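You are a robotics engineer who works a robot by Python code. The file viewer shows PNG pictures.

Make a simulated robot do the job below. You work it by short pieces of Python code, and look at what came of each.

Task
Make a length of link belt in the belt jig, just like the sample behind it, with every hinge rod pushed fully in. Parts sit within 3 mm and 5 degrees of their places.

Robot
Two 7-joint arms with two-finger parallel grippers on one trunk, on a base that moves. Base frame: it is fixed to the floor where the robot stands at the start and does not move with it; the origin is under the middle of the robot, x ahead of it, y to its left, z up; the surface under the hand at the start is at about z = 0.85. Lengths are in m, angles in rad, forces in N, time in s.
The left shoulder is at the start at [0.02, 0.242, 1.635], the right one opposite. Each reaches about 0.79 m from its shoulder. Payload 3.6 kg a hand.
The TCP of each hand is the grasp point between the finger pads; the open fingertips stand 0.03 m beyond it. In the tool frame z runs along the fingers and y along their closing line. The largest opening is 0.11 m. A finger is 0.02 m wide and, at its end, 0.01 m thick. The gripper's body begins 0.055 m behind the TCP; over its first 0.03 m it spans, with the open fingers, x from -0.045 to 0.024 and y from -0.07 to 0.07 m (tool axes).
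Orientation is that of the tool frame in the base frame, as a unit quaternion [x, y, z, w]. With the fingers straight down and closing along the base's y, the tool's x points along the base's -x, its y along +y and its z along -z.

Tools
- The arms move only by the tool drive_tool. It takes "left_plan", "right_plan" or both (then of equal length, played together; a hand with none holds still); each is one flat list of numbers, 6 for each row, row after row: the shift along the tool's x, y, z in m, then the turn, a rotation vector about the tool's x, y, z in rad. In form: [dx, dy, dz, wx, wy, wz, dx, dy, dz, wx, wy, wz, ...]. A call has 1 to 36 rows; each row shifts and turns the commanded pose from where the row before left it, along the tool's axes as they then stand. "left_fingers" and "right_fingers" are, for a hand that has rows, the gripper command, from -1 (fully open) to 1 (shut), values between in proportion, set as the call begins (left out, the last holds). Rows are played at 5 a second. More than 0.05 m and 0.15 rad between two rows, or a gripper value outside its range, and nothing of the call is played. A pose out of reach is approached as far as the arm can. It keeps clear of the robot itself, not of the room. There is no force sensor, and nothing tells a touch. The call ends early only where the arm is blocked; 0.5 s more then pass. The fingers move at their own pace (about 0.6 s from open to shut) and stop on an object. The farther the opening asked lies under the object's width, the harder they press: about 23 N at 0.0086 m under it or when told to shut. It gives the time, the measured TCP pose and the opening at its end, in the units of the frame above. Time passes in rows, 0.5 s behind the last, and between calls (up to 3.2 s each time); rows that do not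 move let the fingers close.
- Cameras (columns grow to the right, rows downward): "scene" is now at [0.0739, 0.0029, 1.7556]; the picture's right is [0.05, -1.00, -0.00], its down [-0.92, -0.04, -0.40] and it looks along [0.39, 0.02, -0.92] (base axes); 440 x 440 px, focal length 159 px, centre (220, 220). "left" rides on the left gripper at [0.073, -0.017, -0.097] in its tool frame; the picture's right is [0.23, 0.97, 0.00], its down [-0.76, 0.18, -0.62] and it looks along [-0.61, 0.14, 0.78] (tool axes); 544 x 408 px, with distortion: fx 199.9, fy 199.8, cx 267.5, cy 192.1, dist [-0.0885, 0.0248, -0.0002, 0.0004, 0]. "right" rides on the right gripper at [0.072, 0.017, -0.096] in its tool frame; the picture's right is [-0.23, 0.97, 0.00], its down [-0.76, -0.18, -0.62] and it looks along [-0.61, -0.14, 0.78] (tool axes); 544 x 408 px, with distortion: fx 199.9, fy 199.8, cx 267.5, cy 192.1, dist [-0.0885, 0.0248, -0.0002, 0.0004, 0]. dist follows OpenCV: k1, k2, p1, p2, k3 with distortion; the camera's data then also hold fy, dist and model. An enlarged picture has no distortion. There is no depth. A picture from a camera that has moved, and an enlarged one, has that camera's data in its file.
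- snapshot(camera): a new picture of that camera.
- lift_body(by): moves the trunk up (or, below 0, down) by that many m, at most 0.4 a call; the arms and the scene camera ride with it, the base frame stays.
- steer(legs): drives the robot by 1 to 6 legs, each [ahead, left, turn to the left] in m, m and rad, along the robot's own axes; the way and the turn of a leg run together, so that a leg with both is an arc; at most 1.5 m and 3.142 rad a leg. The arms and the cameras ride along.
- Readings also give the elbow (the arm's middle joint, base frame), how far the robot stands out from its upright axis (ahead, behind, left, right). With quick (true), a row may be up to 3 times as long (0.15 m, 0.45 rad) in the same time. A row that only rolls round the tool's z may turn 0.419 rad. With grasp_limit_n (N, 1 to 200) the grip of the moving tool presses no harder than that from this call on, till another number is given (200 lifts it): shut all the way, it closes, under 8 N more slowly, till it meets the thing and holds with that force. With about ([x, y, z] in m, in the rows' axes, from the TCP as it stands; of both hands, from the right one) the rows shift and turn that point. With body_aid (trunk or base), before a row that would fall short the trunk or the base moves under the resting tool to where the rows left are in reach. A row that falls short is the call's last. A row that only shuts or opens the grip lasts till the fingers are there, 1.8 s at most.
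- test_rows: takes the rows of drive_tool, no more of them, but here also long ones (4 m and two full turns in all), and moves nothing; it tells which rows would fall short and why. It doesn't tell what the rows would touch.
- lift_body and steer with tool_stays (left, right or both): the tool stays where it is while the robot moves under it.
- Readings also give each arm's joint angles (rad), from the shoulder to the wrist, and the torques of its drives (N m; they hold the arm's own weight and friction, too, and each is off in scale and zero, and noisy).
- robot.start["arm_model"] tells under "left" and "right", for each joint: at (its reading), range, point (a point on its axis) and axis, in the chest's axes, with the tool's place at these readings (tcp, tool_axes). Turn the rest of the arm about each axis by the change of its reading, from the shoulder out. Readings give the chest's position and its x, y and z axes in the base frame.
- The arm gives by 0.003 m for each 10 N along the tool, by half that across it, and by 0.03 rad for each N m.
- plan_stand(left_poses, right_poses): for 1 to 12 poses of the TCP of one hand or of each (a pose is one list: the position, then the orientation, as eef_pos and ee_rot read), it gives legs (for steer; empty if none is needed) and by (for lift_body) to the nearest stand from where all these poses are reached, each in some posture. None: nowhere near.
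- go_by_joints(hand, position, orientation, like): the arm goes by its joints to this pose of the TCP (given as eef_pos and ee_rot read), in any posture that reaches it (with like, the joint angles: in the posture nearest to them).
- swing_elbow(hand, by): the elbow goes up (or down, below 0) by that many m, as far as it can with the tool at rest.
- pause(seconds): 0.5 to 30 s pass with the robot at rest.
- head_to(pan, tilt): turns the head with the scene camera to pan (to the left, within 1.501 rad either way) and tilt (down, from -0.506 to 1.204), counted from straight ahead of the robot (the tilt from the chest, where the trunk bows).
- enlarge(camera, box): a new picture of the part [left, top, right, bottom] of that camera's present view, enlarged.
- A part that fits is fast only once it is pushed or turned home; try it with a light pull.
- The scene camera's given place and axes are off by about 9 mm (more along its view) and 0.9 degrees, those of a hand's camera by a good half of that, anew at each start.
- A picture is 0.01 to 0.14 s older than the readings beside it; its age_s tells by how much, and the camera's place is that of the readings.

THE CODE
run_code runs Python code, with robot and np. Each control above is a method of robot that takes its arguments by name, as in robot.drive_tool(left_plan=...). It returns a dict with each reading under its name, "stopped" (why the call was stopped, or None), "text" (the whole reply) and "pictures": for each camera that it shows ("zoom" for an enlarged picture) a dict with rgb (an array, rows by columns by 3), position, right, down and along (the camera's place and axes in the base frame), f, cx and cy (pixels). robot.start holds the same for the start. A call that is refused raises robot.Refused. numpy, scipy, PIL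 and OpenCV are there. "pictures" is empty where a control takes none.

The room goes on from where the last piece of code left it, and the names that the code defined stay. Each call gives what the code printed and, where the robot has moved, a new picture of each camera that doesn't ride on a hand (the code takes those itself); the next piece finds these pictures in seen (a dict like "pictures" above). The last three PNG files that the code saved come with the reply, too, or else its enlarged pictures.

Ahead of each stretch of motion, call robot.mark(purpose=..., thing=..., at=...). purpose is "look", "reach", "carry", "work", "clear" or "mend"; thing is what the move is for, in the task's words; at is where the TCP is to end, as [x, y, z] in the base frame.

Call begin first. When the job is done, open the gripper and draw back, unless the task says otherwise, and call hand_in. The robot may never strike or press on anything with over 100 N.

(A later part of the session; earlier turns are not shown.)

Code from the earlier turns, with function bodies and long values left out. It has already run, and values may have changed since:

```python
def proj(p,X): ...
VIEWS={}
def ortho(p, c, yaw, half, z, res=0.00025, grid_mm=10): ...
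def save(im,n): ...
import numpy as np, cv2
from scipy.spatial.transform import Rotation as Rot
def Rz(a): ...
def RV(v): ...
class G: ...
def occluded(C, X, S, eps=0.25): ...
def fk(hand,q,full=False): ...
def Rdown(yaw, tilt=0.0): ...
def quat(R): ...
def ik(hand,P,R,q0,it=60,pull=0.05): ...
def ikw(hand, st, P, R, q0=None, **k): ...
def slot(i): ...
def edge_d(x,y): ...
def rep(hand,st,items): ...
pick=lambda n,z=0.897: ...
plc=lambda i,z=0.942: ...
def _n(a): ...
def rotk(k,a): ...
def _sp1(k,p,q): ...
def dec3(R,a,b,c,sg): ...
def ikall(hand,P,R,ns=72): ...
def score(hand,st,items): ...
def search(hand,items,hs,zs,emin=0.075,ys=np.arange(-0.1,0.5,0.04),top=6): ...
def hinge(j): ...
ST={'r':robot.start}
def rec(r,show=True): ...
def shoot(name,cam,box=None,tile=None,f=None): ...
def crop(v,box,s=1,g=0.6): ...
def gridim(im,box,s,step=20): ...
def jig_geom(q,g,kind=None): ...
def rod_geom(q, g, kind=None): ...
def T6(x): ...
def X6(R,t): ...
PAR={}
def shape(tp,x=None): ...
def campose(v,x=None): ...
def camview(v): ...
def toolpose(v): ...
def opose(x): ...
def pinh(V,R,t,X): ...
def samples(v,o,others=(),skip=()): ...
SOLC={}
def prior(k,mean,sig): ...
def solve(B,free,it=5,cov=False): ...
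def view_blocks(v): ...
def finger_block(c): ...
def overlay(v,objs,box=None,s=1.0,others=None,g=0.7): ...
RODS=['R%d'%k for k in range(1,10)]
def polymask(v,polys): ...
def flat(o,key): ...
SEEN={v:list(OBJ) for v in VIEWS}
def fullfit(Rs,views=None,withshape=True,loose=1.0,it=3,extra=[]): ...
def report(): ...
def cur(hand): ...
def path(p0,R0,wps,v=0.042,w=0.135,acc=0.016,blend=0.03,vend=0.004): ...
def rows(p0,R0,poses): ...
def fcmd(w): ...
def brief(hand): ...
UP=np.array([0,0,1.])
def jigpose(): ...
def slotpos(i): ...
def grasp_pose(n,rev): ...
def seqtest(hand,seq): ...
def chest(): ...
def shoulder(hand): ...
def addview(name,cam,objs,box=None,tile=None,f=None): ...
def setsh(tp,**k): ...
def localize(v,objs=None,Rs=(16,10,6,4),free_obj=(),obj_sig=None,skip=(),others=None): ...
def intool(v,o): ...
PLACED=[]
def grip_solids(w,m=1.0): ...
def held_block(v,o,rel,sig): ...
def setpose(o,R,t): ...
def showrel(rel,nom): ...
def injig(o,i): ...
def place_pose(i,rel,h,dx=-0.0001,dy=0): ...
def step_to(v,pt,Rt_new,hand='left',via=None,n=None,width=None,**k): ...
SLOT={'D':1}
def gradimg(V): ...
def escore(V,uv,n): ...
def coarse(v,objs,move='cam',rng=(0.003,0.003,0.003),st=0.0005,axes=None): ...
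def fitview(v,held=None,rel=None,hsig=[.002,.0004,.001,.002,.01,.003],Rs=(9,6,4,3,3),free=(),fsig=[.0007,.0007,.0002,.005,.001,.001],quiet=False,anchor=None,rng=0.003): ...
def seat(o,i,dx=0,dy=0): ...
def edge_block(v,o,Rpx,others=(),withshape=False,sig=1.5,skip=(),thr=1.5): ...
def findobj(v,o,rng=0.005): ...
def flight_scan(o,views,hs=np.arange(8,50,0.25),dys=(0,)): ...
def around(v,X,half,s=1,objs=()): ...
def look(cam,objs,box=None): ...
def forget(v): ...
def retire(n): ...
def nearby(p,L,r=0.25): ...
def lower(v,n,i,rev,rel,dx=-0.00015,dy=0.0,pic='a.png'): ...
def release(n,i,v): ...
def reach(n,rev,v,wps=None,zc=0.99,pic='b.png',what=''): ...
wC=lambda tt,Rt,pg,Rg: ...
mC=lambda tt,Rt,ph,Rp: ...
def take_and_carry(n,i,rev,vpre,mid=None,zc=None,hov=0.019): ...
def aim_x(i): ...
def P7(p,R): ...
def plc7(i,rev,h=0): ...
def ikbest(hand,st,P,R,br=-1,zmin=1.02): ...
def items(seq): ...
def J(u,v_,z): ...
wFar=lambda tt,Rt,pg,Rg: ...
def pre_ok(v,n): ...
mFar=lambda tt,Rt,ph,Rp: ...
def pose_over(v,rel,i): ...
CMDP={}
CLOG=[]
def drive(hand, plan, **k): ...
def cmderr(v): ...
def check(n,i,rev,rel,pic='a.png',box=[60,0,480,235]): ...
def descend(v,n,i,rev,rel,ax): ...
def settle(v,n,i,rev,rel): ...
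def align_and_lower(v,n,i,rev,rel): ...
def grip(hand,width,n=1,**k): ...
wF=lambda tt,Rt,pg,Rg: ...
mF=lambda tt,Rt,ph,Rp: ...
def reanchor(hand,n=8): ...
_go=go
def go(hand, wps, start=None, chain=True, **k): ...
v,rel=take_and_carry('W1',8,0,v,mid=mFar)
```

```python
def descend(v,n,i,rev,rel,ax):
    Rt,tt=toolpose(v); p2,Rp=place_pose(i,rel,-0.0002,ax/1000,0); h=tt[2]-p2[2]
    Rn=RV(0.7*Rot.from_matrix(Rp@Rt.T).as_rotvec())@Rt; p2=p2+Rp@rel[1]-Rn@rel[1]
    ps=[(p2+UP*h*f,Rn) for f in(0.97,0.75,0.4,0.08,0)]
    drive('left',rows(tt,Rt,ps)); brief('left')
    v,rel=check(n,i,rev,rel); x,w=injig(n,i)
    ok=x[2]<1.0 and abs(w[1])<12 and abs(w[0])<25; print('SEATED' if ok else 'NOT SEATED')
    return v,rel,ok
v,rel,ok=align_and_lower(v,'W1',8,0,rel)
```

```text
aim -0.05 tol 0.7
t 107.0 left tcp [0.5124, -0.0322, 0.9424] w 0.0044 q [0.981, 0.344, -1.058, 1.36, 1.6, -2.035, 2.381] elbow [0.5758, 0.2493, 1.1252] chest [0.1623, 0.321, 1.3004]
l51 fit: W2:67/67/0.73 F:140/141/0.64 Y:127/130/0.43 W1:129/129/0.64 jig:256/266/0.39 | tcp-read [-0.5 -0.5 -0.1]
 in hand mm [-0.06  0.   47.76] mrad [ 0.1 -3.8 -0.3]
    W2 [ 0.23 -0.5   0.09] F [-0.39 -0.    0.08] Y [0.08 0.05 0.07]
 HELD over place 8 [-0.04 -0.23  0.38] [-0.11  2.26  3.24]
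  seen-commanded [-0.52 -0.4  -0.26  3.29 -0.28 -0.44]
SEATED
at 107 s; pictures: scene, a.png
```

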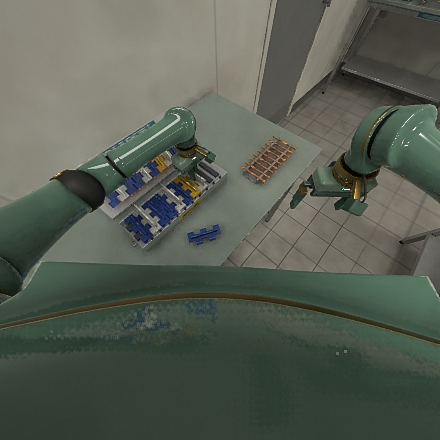

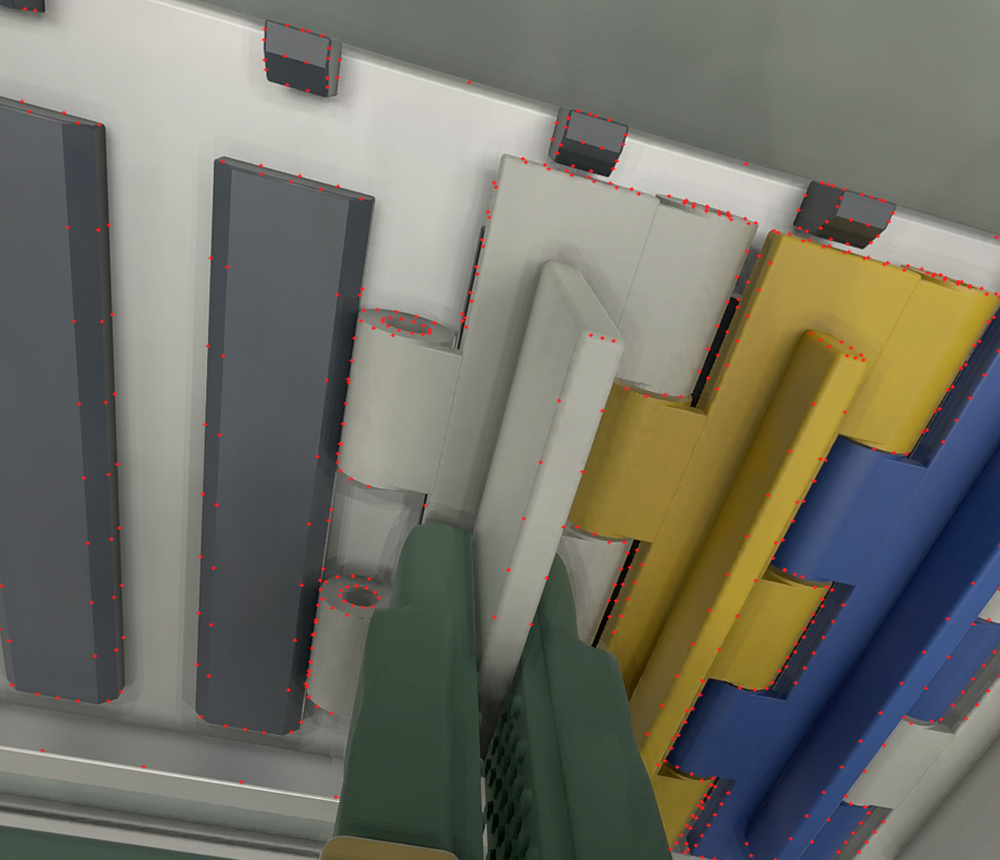

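```python
v=release('W1',8,v)
v=reach('E',0,v,wFar,what=' (ninth of the belt)'); cmderr(v); pre_ok(v,'E')
v,rel=take_and_carry('E',9,0,v,mid=mFar)
```

```text
t 107.6 left tcp [0.512, -0.0318, 0.9419] w 0.0244 q [0.979, 0.344, -1.059, 1.361, 1.6, -2.033, 2.382] elbow [0.5767, 0.2502, 1.1249] chest [0.1623, 0.3209, 1.3004]
l52 fit: W2:66/67/0.53 F:120/120/0.65 Y:111/111/0.46 W1:113/113/0.46 jig:245/252/0.40 | tcp-read [-0.6 -0.5 -0.2]
   W2 in place 5 [ 0.15 -0.54  0.14] [ 1.75 -3.55 -1.82]
   F in place 6 [-0.4  -0.01  0.07] [-2.8  -1.96 -2.02]
   Y in place 7 [0.06 0.06 0.07] [ 0.09  0.87 -5.72]
   W1 in place 8 [-0.23 -0.25  0.13] [-0.42  0.06  0.93]
22 rows; off mm [ 1.2 -0.5  2.6] mrad [ 4.5  3.9 -3.6]
t 112.5 left tcp [0.6474, 0.5712, 0.8984] w 0.0244 q [0.449, 1.932, -1.815, 2.019, 1.021, -0.225, -0.08] elbow [0.6255, 0.6103, 1.3741] chest [0.1623, 0.3213, 1.3008]
l53 fit: E:173/173/0.37 | tcp-read [ 0.2  0.4 -0.7]
 in hand mm [ 0.   -2.03 48.96] mrad [-2.7 -4.3 -2.9]
  seen-commanded [ 1.33  0.18  2.    4.31  3.27 -2.71]
t 113.0 left tcp [0.6473, 0.5716, 0.8983] w 0.004 q [0.447, 1.932, -1.815, 2.019, 1.019, -0.225, -0.08] elbow [0.6255, 0.6103, 1.3741] chest [0.1623, 0.3213, 1.3008]
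l54 fit: E:154/155/0.22 | tcp-read [ 0.2  0.5 -0.4]
 in hand mm [-0.36  0.13 48.75] mrad [-0.1 -2.8 -1.3]
24 rows; off mm [-0.5 -0.5 -0.7] mrad [ 5.4 -5.3 -2.2]
t 118.0 left tcp [0.5045, -0.0706, 0.961] w 0.004 q [1.023, 0.199, -0.972, 1.178, 1.557, -2.1, 2.334] elbow [0.5455, 0.216, 1.1342] chest [0.1638, 0.3206, 1.3017]
l55 fit: F:145/150/0.53 Y:132/132/0.47 W1:73/75/0.88 E:155/155/0.46 jig:210/274/0.44 | tcp-read [-0.6  0.6 -0.4]
 in hand mm [-0.21 -0.06 48.72] mrad [-0.1 -2.7 -0.7]
    F [-0.42 -0.07  0.07] Y [0.03 0.14 0.07] W1 [-0.41 -0.33  0.13]
 HELD over place 9 [-1.05  0.18 17.9 ] [ 5.4  -3.24 -2.12]
  seen-commanded [-1.11 -0.09 -1.1   5.52 -3.31 -2.12]
at 118 s; pictures: scene, b.png, a.png
```

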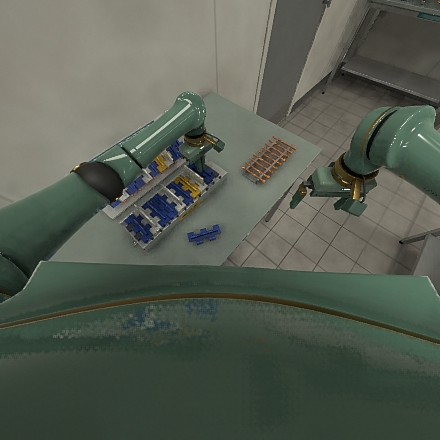

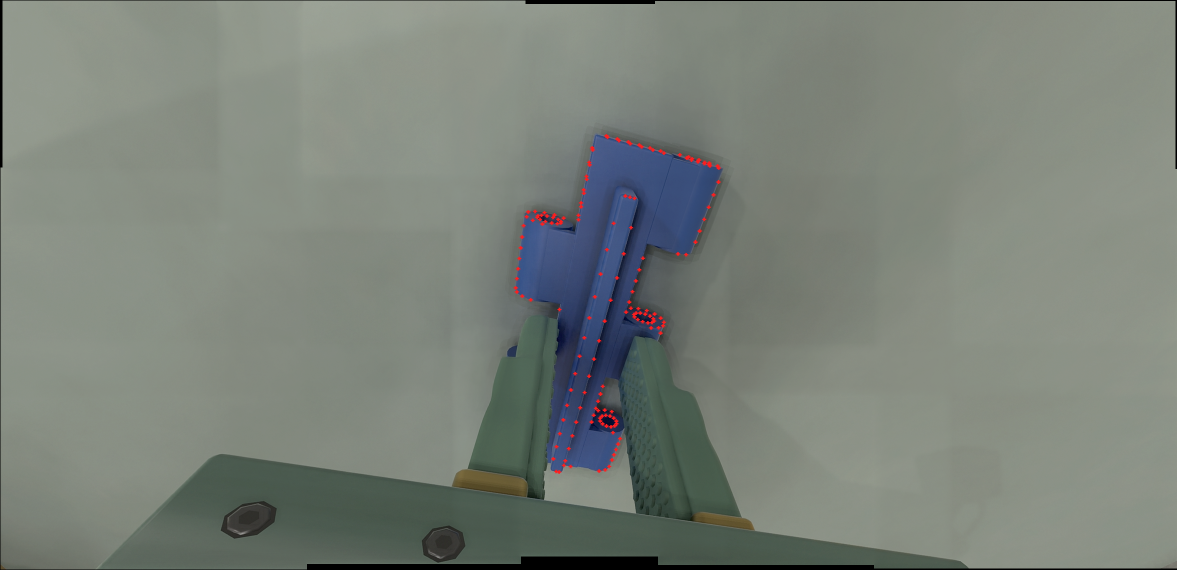

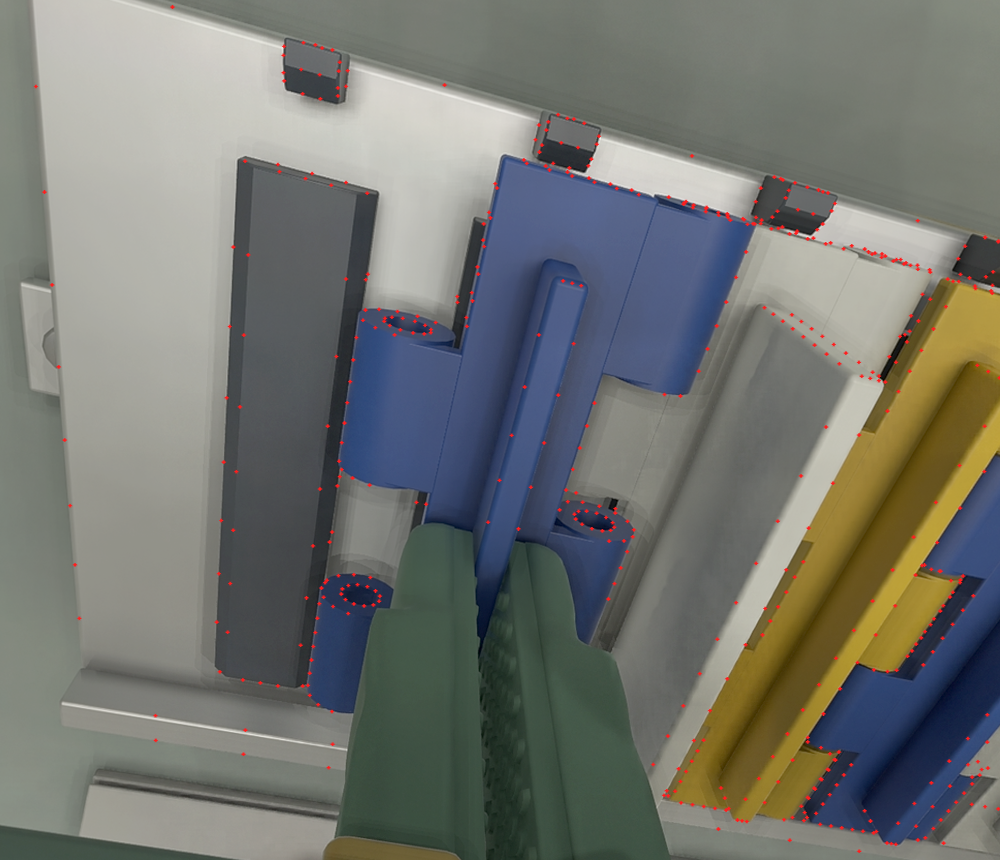

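```python
v,rel,ok=descend(v,'E',9,0,rel,-0.2)
```

```text
t 119.4 left tcp [0.5068, -0.071, 0.9436] w 0.004 q [1.0, 0.19, -0.97, 1.141, 1.503, -2.033, 2.271] elbow [0.5415, 0.2188, 1.1289] chest [0.1638, 0.3205, 1.3017]
l56 fit: F:110/112/0.40 Y:111/111/0.60 W1:99/100/0.67 E:140/140/0.60 jig:175/214/0.57 | tcp-read [-1.2  0.7 -0.7]
 in hand mm [-0.25 -0.06 48.67] mrad [-0.8 -1.9  0. ]
    F [-0.35  0.02  0.07] Y [-0.05  0.1   0.07] W1 [-0.36 -0.31  0.12]
 HELD over place 9 [ 0.28 -0.11  0.23] [-0.15  3.79 -1.91]
  seen-commanded [-0.34 -0.02 -0.66  3.82  1.4  -3.4 ]
SEATED
at 119 s; pictures: scene, a.png
```

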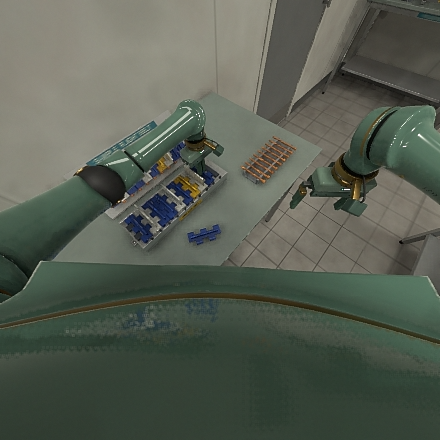

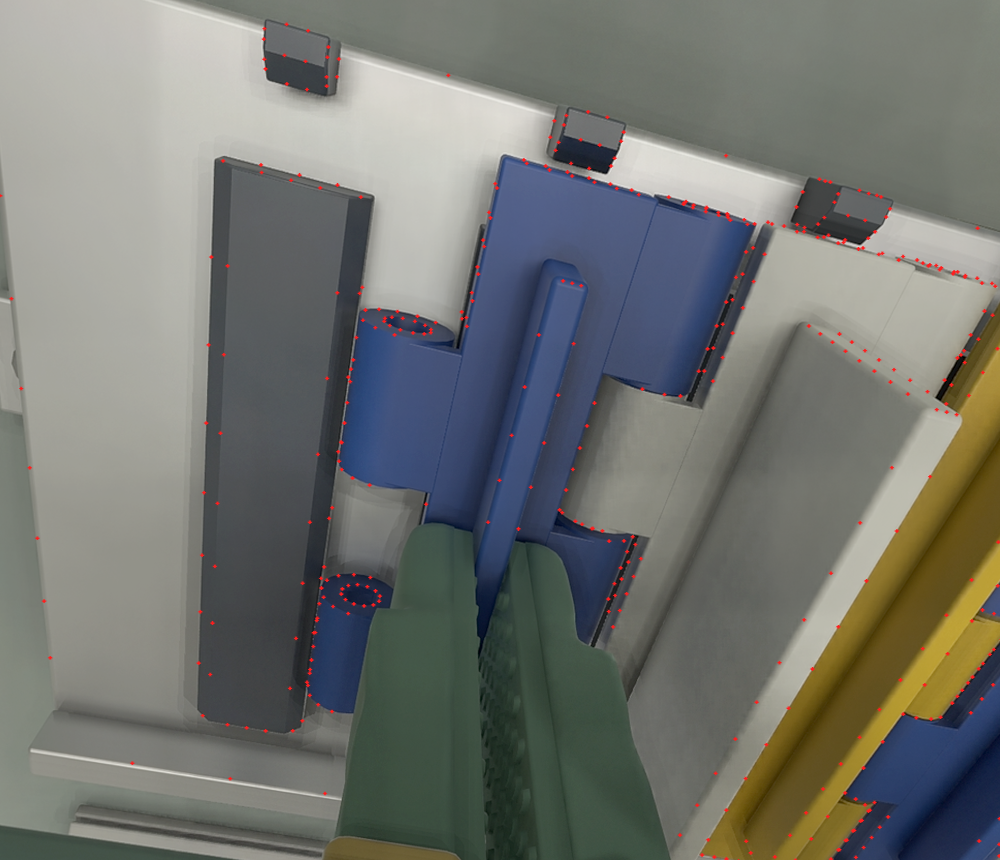

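```python
v=release('E',9,v)
wA=lambda tt,Rt,pg,Rg:[(tt+UP*0.03,Rt),(np.r_[tt[:2],0.992],None),(J(-0.1,-0.05,0.992),None),(np.r_[pg[:2],0.945],Rg),(pg,Rg,0.02)]
v=reach('A',0,v,wA,what=' (last of the belt)'); cmderr(v); pre_ok(v,'A')
mA=lambda tt,Rt,ph,Rp:[(tt+UP*0.03,Rt),(np.r_[tt[:2],0.96],None),(J(-0.11,-0.1,1.005),None),(np.r_[ph[:2],1.0],Rp),(ph,Rp,0.015)]
v,rel=take_and_carry('A',10,0,v,mid=mA)
```

```text
t 120.0 left tcp [0.5053, -0.0707, 0.9425] w 0.0239 q [1.0, 0.188, -0.972, 1.136, 1.501, -2.032, 2.269] elbow [0.5415, 0.2188, 1.1289] chest [0.1638, 0.3205, 1.3017]
l57 fit: F:110/110/0.42 Y:103/103/0.59 W1:95/95/0.57 E:138/138/0.38 jig:171/206/0.56 | tcp-read [ 0.1  0.2 -0.2]
   F in place 6 [-0.37  0.11  0.04] [-2.42 -2.14 -1.51]
   Y in place 7 [-0.04  0.11  0.1 ] [-0.55 -0.92 -6.31]
   W1 in place 8 [-0.27 -0.27  0.18] [ 1.77 -1.42  1.04]
   E in place 9 [-0.01 -0.02  0.03] [ 0.22  0.38 -2.01]
21 rows; off mm [ 0.8 -0.  -0.6] mrad [ 7.1 -1.1 -1.4]
t 124.6 left tcp [0.3631, 0.1278, 0.8951] w 0.0239 q [0.515, 0.407, -1.124, 2.028, 1.443, -2.302, 0.86] elbow [0.5395, 0.3502, 1.0381] chest [0.1637, 0.3206, 1.3014]
l58 fit: A:167/168/0.34 jig:109/131/0.63 | tcp-read [ 0.2  0.7 -0. ]
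 in hand mm [-1.45  0.09 46.26] mrad [-3.  -4.8 -0.8]
  seen-commanded [ 0.8   0.88 -0.64  5.62 -0.06 -1.65]
t 125.2 left tcp [0.3622, 0.1282, 0.8964] w 0.004 q [0.517, 0.407, -1.124, 2.03, 1.447, -2.304, 0.864] elbow [0.5395, 0.3502, 1.0381] chest [0.1638, 0.3206, 1.3014]
l59 fit: A:153/154/0.29 | tcp-read [ 0.5  0.5 -0.4]
 in hand mm [-1.44  0.13 46.57] mrad [-0.4 -2.3 -1. ]
22 rows; off mm [-1.1 -1.2 -1.7] mrad [ 4.1 -0.7 -8.4]
t 130.0 left tcp [0.4962, -0.1086, 0.9578] w 0.004 q [1.121, 0.068, -1.019, 0.902, 1.504, -1.96, 2.182] elbow [0.5164, 0.1805, 1.1566] chest [0.1633, 0.3199, 1.3005]
l60 fit: Y:109/112/0.35 W1:130/130/0.47 E:99/100/0.70 A:153/154/0.24 jig:152/195/0.69 | tcp-read [-0.2  0.7 -0. ]
 in hand mm [-1.57  0.06 46.71] mrad [-0.4 -5.7 -0.9]
    Y [-0.06 -0.02  0.09] W1 [-0.29 -0.35  0.17] E [-0.09  0.04  0.03]
 HELD over place 10 [-1.35 -0.57 17.26] [ 3.55  1.11 -7.81]
  seen-commanded [-1.2  -0.73 -1.75  3.66  1.04 -7.81]
at 130 s; pictures: scene, b.png, a.png
```

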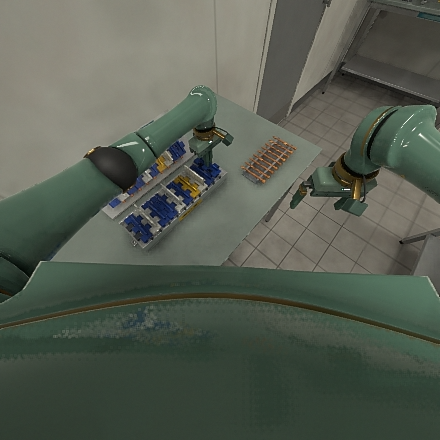

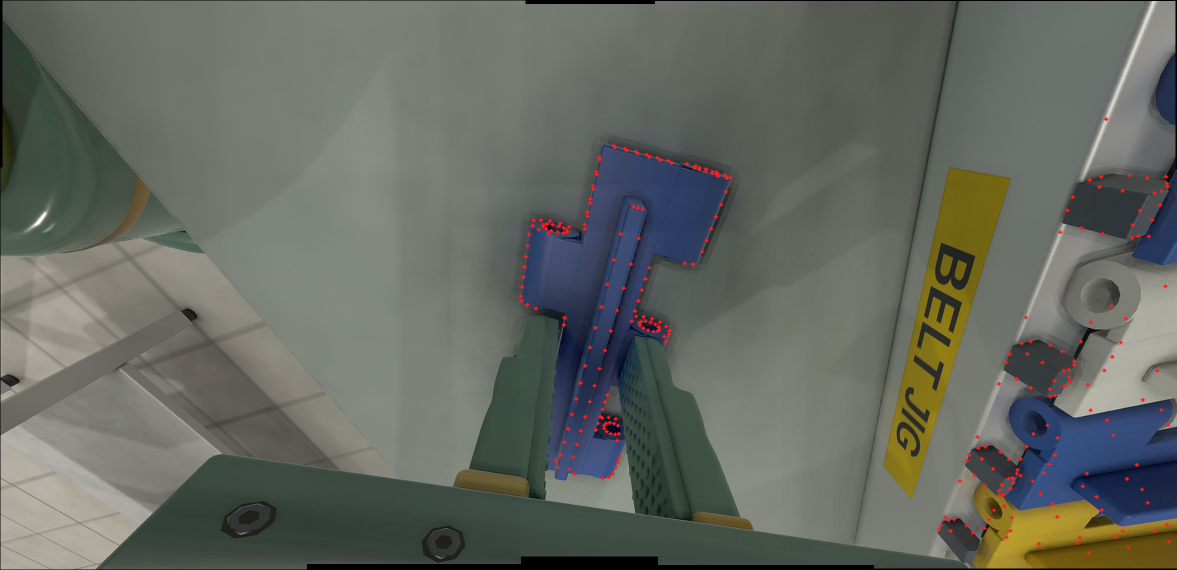

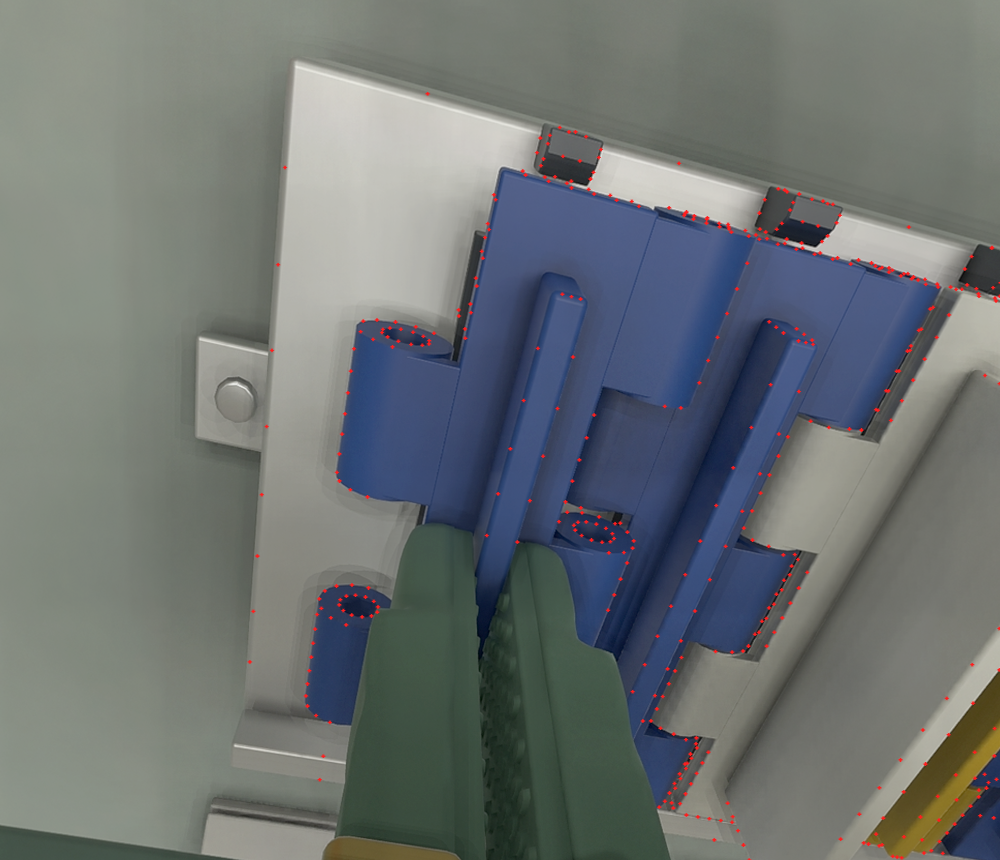

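```python
v,rel,ok=descend(v,'A',10,0,rel,-0.35)
```

```text
t 131.2 left tcp [0.4968, -0.1068, 0.9412] w 0.004 q [1.103, 0.058, -1.026, 0.866, 1.459, -1.899, 2.143] elbow [0.5129, 0.1793, 1.1548] chest [0.1634, 0.3198, 1.3005]
l61 fit: Y:81/83/0.38 W1:121/122/0.49 E:127/127/0.49 A:133/135/0.30 jig:124/146/0.50 | tcp-read [ 0.5 -0.6 -0.3]
 in hand mm [-1.52  0.08 46.61] mrad [-1.  -2.7 -0.9]
    Y [-0.1  -0.02  0.09] W1 [-0.32 -0.35  0.13] E [-0.11  0.04  0.02]
 HELD over place 10 [-0.01 -0.03  0.42] [ 0.07 -3.22  1.09]
  seen-commanded [-1.04 -0.67 -1.13  2.75 -2.55 -4.38]
SEATED
at 131 s; pictures: scene, a.png
```

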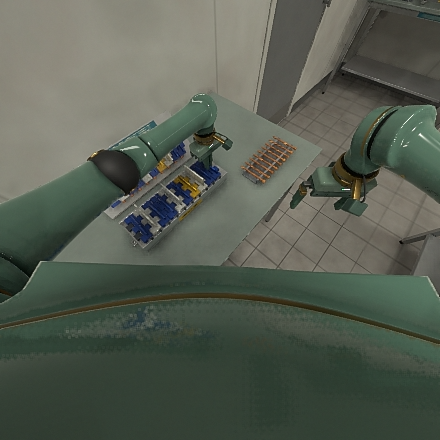

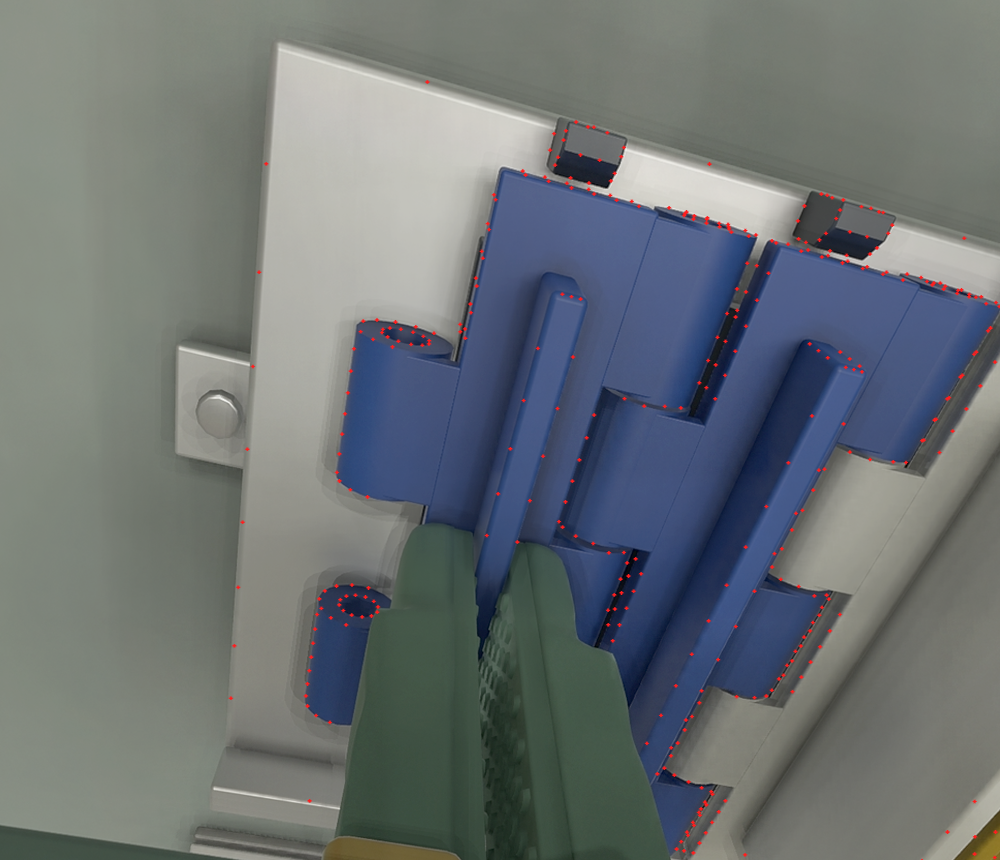

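```python
v=release('A',10,v); vlast=v
for a in('r0','r2'):
    V=camview(a); x=PAR['o_R3']; Ro,to=opose(x)
    im=ortho(V,to+Ro[:,0]*0.055,x[3],(0.075,0.045),x[2],res=0.00016)
    if a=='r0': ims=[im]
    else: ims.append(im)
save(np.hstack(ims),'a.png')
V=camview('l27'); u=proj(V,opose(PAR['o_R2'])[1]+opose(PAR['o_R2'])[0][:,0]*0.11)[0]
save(overlay('l27',RODS[:5],box=[u[0]-200,u[1]-70,u[0]+200,u[1]+130],s=3.5),'b.png')
V=camview('l57'); Rt,tt=toolpose('l57')
# finger outline on the plane x=+10 mm of the tool
ys=np.arange(-32,32,0.08); zs=np.arange(-5,36,0.08); Y,Z=np.meshgrid(ys,zs); X=np.c_[np.full(Y.size,9.7),Y.ravel(),Z.ravel()]/1000@Rt.T+tt
m=proj(V,X).astype(np.float32); im=cv2.remap(V['rgb'],m[:,0].reshape(Y.shape),m[:,1].reshape(Y.shape),cv2.INTER_CUBIC); im=(255*(im/255.)**.5).astype(np.uint8)
for y in range(-30,31,2): q=int((y+32)/.08); cv2.line(im,(q,0),(q,len(zs)),(255,0,0) if y%10==0 else (160,120,120),1) if y%10==0 or abs(y) in(12,22) else None
for z in(0,10,20,30): q=int((z+5)/.08); cv2.line(im,(0,q),(len(ys),q),(255,0,0),1)
save(im,'c.png'); print(VIEWS['l57']['read']['left_width'])
```

```text
t 131.8 left tcp [0.4968, -0.1076, 0.941] w 0.024 q [1.101, 0.059, -1.026, 0.867, 1.457, -1.897, 2.145] elbow [0.5129, 0.1793, 1.1548] chest [0.1633, 0.3199, 1.3005]
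l62 fit: Y:81/83/0.34 W1:101/102/0.48 E:108/109/0.57 A:130/130/0.43 jig:123/145/0.50 | tcp-read [-0.1  0.4 -0.5]
   Y in place 7 [-0.08 -0.02  0.08] [-0.09 -1.28 -8.41]
   W1 in place 8 [-0.27 -0.31  0.09] [ 2.94 -2.37 -0.29]
   E in place 9 [-0.1   0.12 -0.01] [ 0.26  1.04 -2.81]
   A in place 10 [-0.17 -0.3  -0.01] [ 0.15  0.39 -0.96]
0.0239
at 132 s; pictures: scene, a.png, b.png, c.png
```

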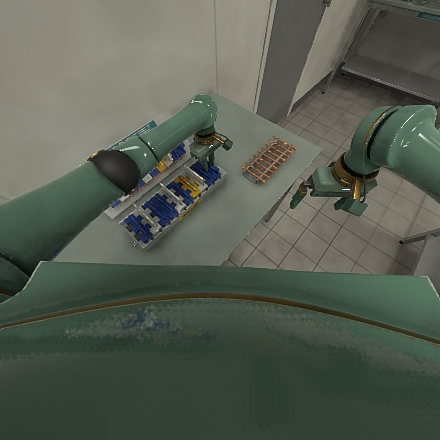

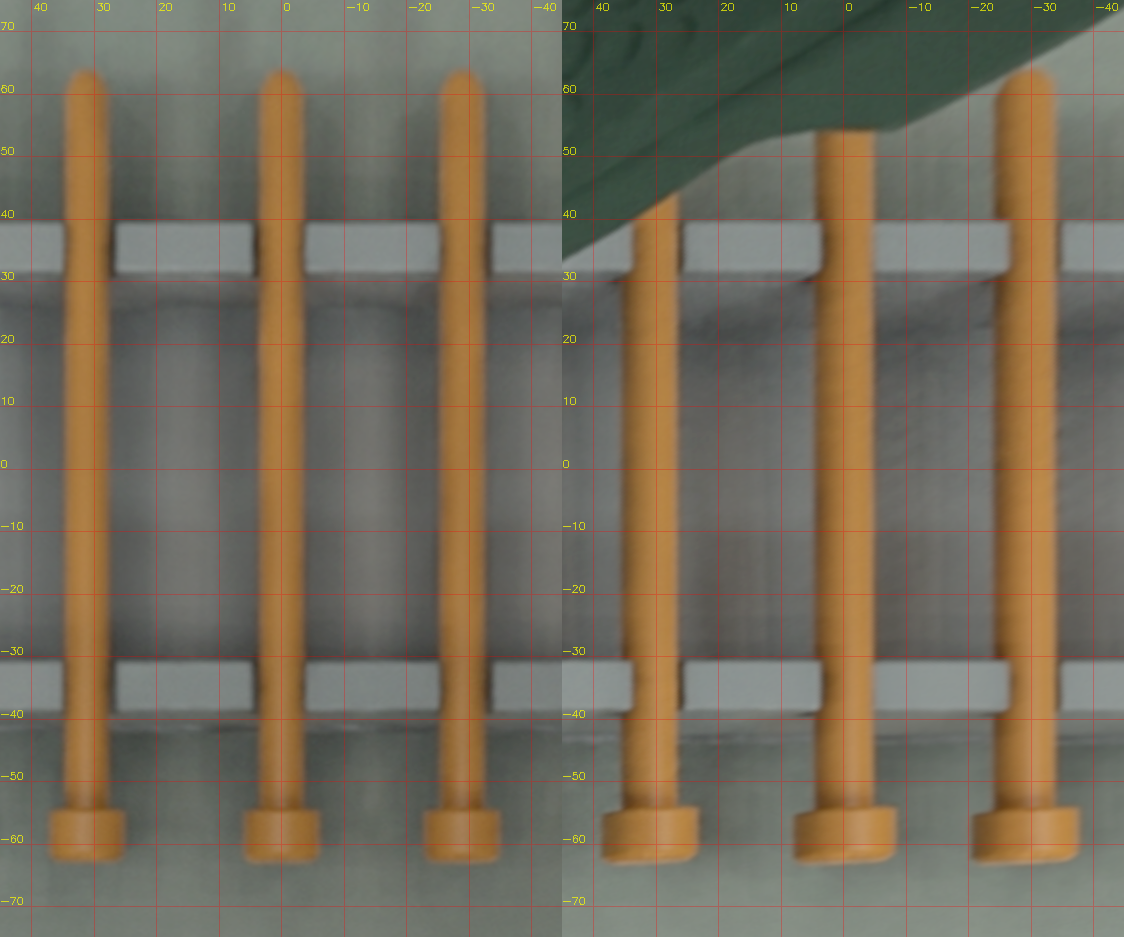

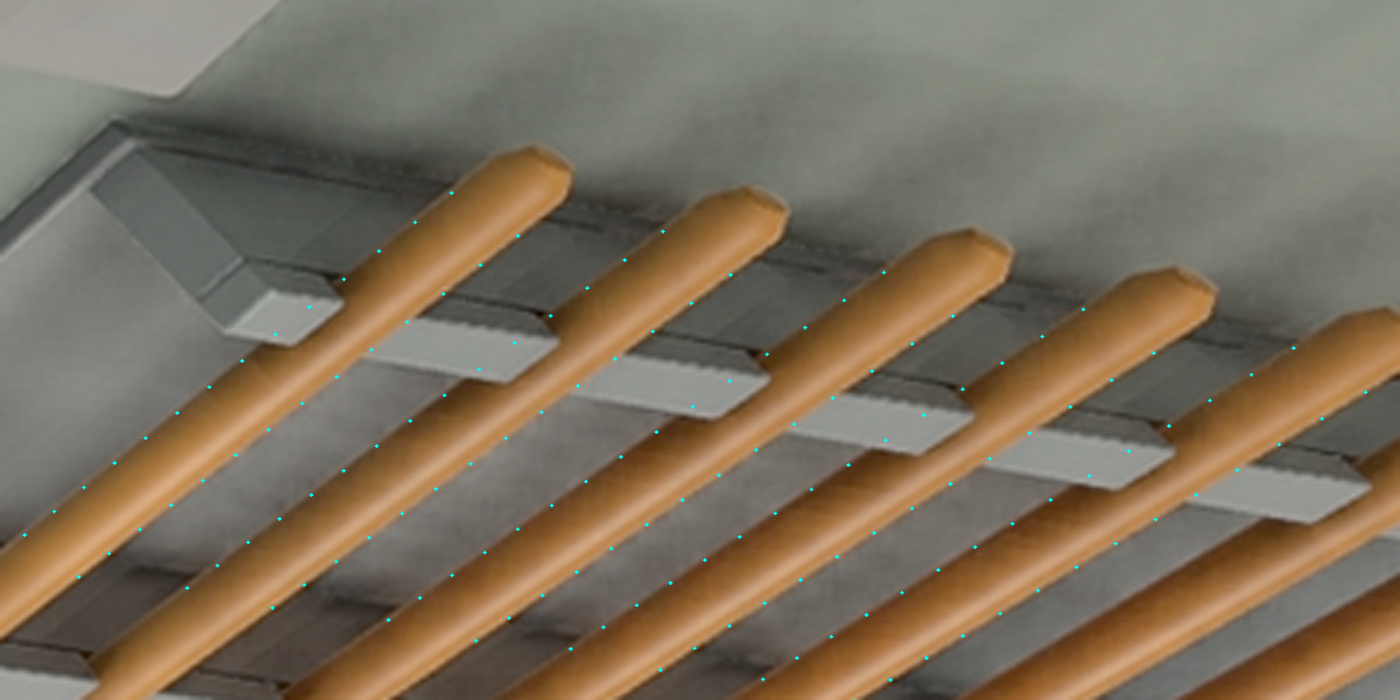

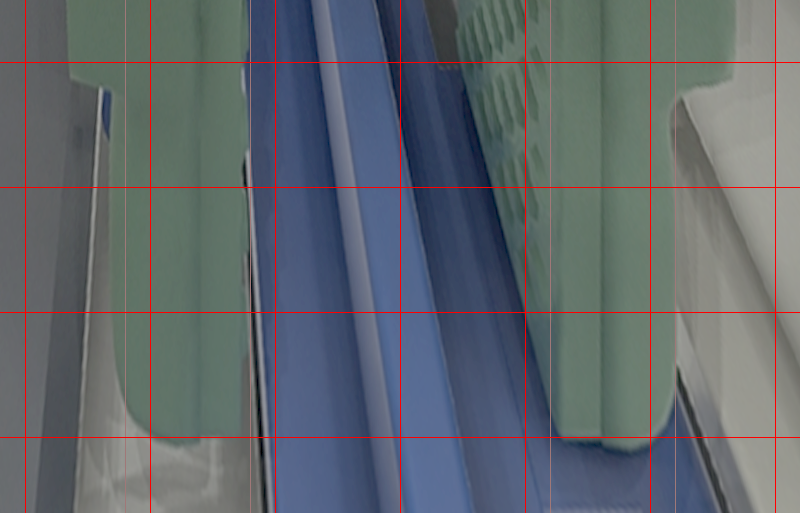

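```python
setsh('rod',L=118.8); SOLC.clear()
GX=0.040; AZ=0.025; HZ=shape('link')['rk']/1000
def hv(j): return (5-j)*shape('jig')['P']/1000
yJ=PAR['o_jig'][3]; Rj=Rz(yJ); uJ,vJ=Rj[:,0],Rj[:,1]; zJ=PAR['o_jig'][2]; RD=Rdown(yJ)
def rod_grasp(n):
    x=PAR['o_'+n]; return x[:3]+Rz(x[3])[:,0]*GX+UP*AZ,Rdown(x[3])
itR=[('R1',*rod_grasp('R1')),('R9',*rod_grasp('R9')),('R9^',rod_grasp('R9')[0]+UP*0.04,RD)]+[('h%d'%j,J(u,hv(j),zJ+HZ+AZ),RD) for j in(1,5,9) for u in(-0.15,-0.075)]
out=[]
for h in range(-25,15,5):
    for y in np.arange(0.1,0.36,0.02):
        for e in(0.14,0.17,0.2,0.23):
            x=0.3536-0.1727*(0.747-y)-e/0.985; st=[x,y,np.radians(h),1.30]
            out.append((round(score('right',st,itR),3),round(x,3),round(y,2),h,e))
out.sort(reverse=True); print([[float(a) for a in o] for o in out[:14]])
st=[0.068,0.26,np.radians(-10),1.30]
for n,p,R in itR: m,q,el=ikbest('right',st,p,R); print(n,round(m,2),q.round(2),el.round(2))
Rm,tm=T6(PAR['m_left'])
for yaw,roll in[(0,0),(0,-0.45),(-0.5,-0.3),(-0.8,0),(-0.8,-0.25)]:
  for pos in[J(-0.10,0.33,1.0),J(-0.08,0.36,1.0)]:
    R=Rz(yJ+yaw)@RV([roll,0,0])@np.diag([-1.,1,-1]); Rc=R@Rm; tc=pos+R@tm; o=[]
    for j in(1,5,9):
        X=J(-0.064,hv(j),zJ+HZ); Y=Rc.T@(X-tc); pr=J(-0.143,hv(j),zJ+HZ+AZ)
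        a=occluded(R.T@(tc-pos)*1000,((X-pos)@R*1000)[None],grip_solids(0.024))[0]; b=occluded(RD.T@(tc-pr)*1000,((X-pr)@RD*1000)[None],grip_solids(0.007))[0]
        r2=(Y[0]**2+Y[1]**2)/Y[2]**2; k=1-.0885*r2+.0248*r2*r2
        o.append('(%d,%d d%.2f el%d %s%s)'%(267+200*k*Y[0]/Y[2],192+200*k*Y[1]/Y[2],np.linalg.norm(Y),np.degrees(np.arcsin((tc-X)[2]/np.linalg.norm(Y))),'L'*int(a),'R'*int(b)))
    m,q,el=ikbest('left',st,pos,R); print(yaw,roll,pos.round(2),*o,round(m,2),q.round(1) if q is not None else None)
```

```text
[[0.536, 0.036, 0.26, -5.0, 0.23], [0.526, 0.07, 0.28, -10.0, 0.2], [0.491, 0.039, 0.28, -5.0, 0.23], [0.49, 0.039, 0.28, 0.0, 0.23], [0.48, 0.036, 0.26, 0.0, 0.23], [0.474, 0.1, 0.28, -15.0, 0.17], [0.474, 0.033, 0.24, 0.0, 0.23], [0.474, 0.029, 0.22, 0.0, 0.23], [0.47, 0.066, 0.26, -10.0, 0.2], [0.469, 0.033, 0.24, -5.0, 0.23], [0.457, 0.07, 0.28, -5.0, 0.2], [0.455, 0.026, 0.2, 0.0, 0.23], [0.448, 0.073, 0.3, -5.0, 0.2], [0.447, 0.066, 0.26, -5.0, 0.2]]
R1 0.7 [-0.03  0.73  0.01  1.91  1.48 -2.15  0.96] [ 0.04 -0.19  1.06]
R9 0.66 [ 0.14  1.08 -0.04  1.11  1.61 -1.67  0.12] [ 0.06 -0.26  1.15]
R9^ 0.76 [ 0.09  1.12  0.07  1.21  1.68 -1.8   0.21] [ 0.05 -0.27  1.16]
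h1 0.52 [ 1.06  0.12 -1.54  1.67  1.62 -1.93  2.16] [ 0.32 -0.04  1.13]
h1 0.47 [ 1.19  0.07 -1.58  1.39  1.67 -1.75  1.88] [ 0.35 -0.03  1.16]
h5 0.6 [ 1.36  0.57 -1.9   2.01  1.58 -1.5   1.99] [ 0.3  -0.17  1.22]
h5 0.88 [ 1.26  0.53 -1.68  1.74  1.67 -1.6   1.75] [ 0.3  -0.16  1.19]
h9 0.51 [ 1.46  1.02 -2.02  2.1   1.52 -1.31  1.57] [ 0.2  -0.27  1.25]
h9 0.79 [ 1.27  0.92 -1.69  1.82  1.66 -1.47  1.39] [ 0.22 -0.25  1.22]
0 0 [0.49 0.4  1.  ] (88,123 d0.27 el45 R) (-155,69 d0.38 el29 ) (-1934,-367 d0.51 el21 ) 0.57 [ 0.8  0.8 -0.9  2.   1.9 -2.3  1.8]
0 0 [0.51 0.43 1.  ] (47,96 d0.28 el42 R) (-392,-23 d0.40 el28 ) (-4769,-1231 d0.54 el20 ) 0.65 [ 0.9  0.9 -1.   2.   1.9 -2.1  1.7]
0 -0.45 [0.49 0.4  1.  ] (173,113 d0.29 el39 R) (98,82 d0.41 el27 ) (38,55 d0.55 el20 ) 0.61 [ 0.4  0.7 -0.3  2.   1.9 -2.2  1.4]
0 -0.45 [0.51 0.43 1.  ] (155,91 d0.31 el37 ) (82,62 d0.43 el25 ) (18,34 d0.57 el19 ) 0.72 [ 0.4  0.7 -0.3  1.9  2.  -2.1  1.3]
-0.5 -0.3 [0.49 0.4  1.  ] (178,179 d0.30 el39 R) (115,187 d0.43 el26 ) (72,192 d0.56 el19 L) 0.69 [ 0.7  0.8 -0.8  1.9  2.  -2.1  1.1]
-0.5 -0.3 [0.51 0.43 1.  ] (156,169 d0.32 el36 ) (98,178 d0.45 el25 ) (58,185 d0.59 el18 ) 0.79 [ 0.8  0.9 -0.9  1.8  2.1 -2.   0.9]
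-0.8 0 [0.49 0.4  1.  ] (174,216 d0.30 el39 LR) (116,250 d0.42 el26 L) (76,273 d0.56 el19 L) 0.57 [ 0.8  0.8 -0.9  2.   1.9 -2.3  1. ]
-0.8 0 [0.51 0.43 1.  ] (149,216 d0.32 el36 L) (96,249 d0.44 el25 L) (59,273 d0.58 el18 L) 0.65 [ 0.9  0.9 -1.   2.   1.9 -2.1  0.9]
-0.8 -0.25 [0.49 0.4  1.  ] (198,209 d0.31 el38 ) (147,231 d0.43 el26 L) (114,245 d0.57 el19 L) 0.72 [ 0.9  0.8 -0.9  1.9  2.1 -2.1  0.9]
-0.8 -0.25 [0.51 0.43 1.  ] (177,205 d0.33 el35 ) (131,227 d0.46 el24 L) (102,242 d0.60 el18 L) 0.78 [ 1.1  0.9 -1.2  1.8  2.1 -1.9  0.6]
at 132 s; pictures: none, as the robot has not moved
```

```python
S2b=np.array(ST['r']['robot x, y, heading']); S3b=np.array([0.07,0.27,np.radians(-10)])
pobs=J(-0.08,0.35,1.005); Robs=Rz(yJ)@RV([-0.45,0,0])@np.diag([-1.,1,-1])
Rd=Rz(S2b[2]-S3b[2]); p2=Rd@(pobs-np.r_[S3b[:2],0])+np.r_[S2b[:2],0]; R2=Rd@Robs; print(p2)
Rt,tt=toolpose(vlast)
robot.mark(purpose='clear',thing='blue link in place 10',at=[float(x) for x in p2])
go('left',[(tt+UP*0.03,Rt),(np.r_[tt[:2],1.005],None),(p2,R2)],start=(tt,Rt),blend=0.02)
robot.mark(purpose='reach',thing='hinge rod 1',at=[float(x) for x in rod_grasp('R1')[0]])
r=rec(robot.steer(legs=[[-0.027,-0.1085,0.873]])); CMDP.clear()
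```

```text
[0.5502 0.1003 1.005 ]
11 rows; off mm [-0.5 -2.2  0.3] mrad [ 3.   0.7 -4.6]
t 134.6 left tcp [0.5497, 0.0981, 1.0053] w 0.024 q [0.56, 0.826, -0.555, 1.925, 1.936, -1.888, 1.309] elbow [0.636, 0.425, 1.1175] chest [0.1633, 0.32, 1.3009]
time: 137.3
left_eef_pos: [0.5111, 0.4222, 1.0039]
left_ee_rot: [0.084, 0.971, -0.222, -0.02]
left_width: 0.024
left_joint angles: [0.562, 0.826, -0.557, 1.925, 1.936, -1.888, 1.309]
left_joint torques: [10.46, 5.62, 5.14, 3.96, 0.35, 0.25, -0.04]
left_elbow: [0.3185, 0.6976, 1.1167]
right_eef_pos: [0.355, -0.0231, 1.0479]
right_ee_rot: [0.086, 0.996, 0.001, -0.001]
right_width: 0.1099
right_joint angles: [0.792, 0.958, -0.84, 2.314, 2.114, -2.365, 2.019]
right_joint torques: [10.0, 5.44, 4.64, 2.61, -0.04, 0.08, -0.05]
right_elbow: [0.1729, -0.2368, 1.1644]
trunk travel left (down, up): [-0.414, 0.349]
robot x, y, heading: [0.0706, 0.2686, -0.17]
stands out: [0.462, 0.324, 0.54, 0.557]
chest position: [0.0921, 0.2692, 1.3007]
chest axes: [[0.983, -0.172, -0.065], [0.1723, 0.985, -0.0004], [0.0641, -0.0108, 0.9979]]
head pan, tilt: [0.049, 1.164]
at 137 s; pictures: scene
```

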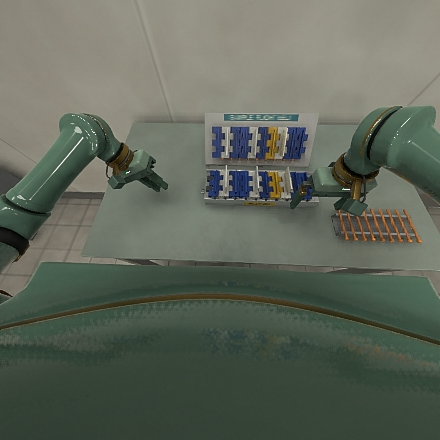

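```python
for o in PLACED:
    x,w=injig(o,SLOT[o]); seat(o,SLOT[o],np.clip(x[0],-.5,.55)/1000,np.clip(x[1],-.5,.5)/1000); PAR['o_'+o][3]+=w[2]/1000
vl=look('left',PLACED+['jig']); vr=look('right',PLACED+['jig']+RODS); vs=look('scene',PLACED+['jig']+RODS,[190,105,430,250])
fitview(vl); fitview(vr)
save(overlay(vl,PLACED+['jig'],box=[0,0,1100,900],s=1.2),'a.png'); save(overlay(vr,SEEN[vr],s=.65),'b.png'); save(VIEWS[vs]['rgb'],'c.png')
```

```text
l63 fit: D:169/170/0.23 W3:110/113/0.27 C:46/48/0.16 B:85/86/0.14 W2:102/104/0.36 F:40/42/0.70 Y:70/70/0.38 W1:91/92/0.35 E:40/40/0.56 A:43/43/0.40 jig:312/317/0.29 | tcp-read [-0.4  1.7  0.7]
r64 fit: D:91/93/0.35 W3:85/89/0.56 C:103/106/0.37 B:85/86/0.40 W2:29/31/0.58 F:38/44/0.32 Y:126/129/0.45 W1:119/122/0.46 E:125/129/0.43 A:145/158/0.34 jig:218/233/0.53 R1:66/68/0.28 R2:63/68/0.23 R3:66/68/0.19 R4:63/68/0.17 R5:65/68/0.15 R6:65/68/0.14 R7:66/70/0.15 R8:65/68/0.19 R9:65/68/0.14 | tcp-read [-0.2 -0.9  0.2]
at 137 s; pictures: a.png, b.png, c.png
```

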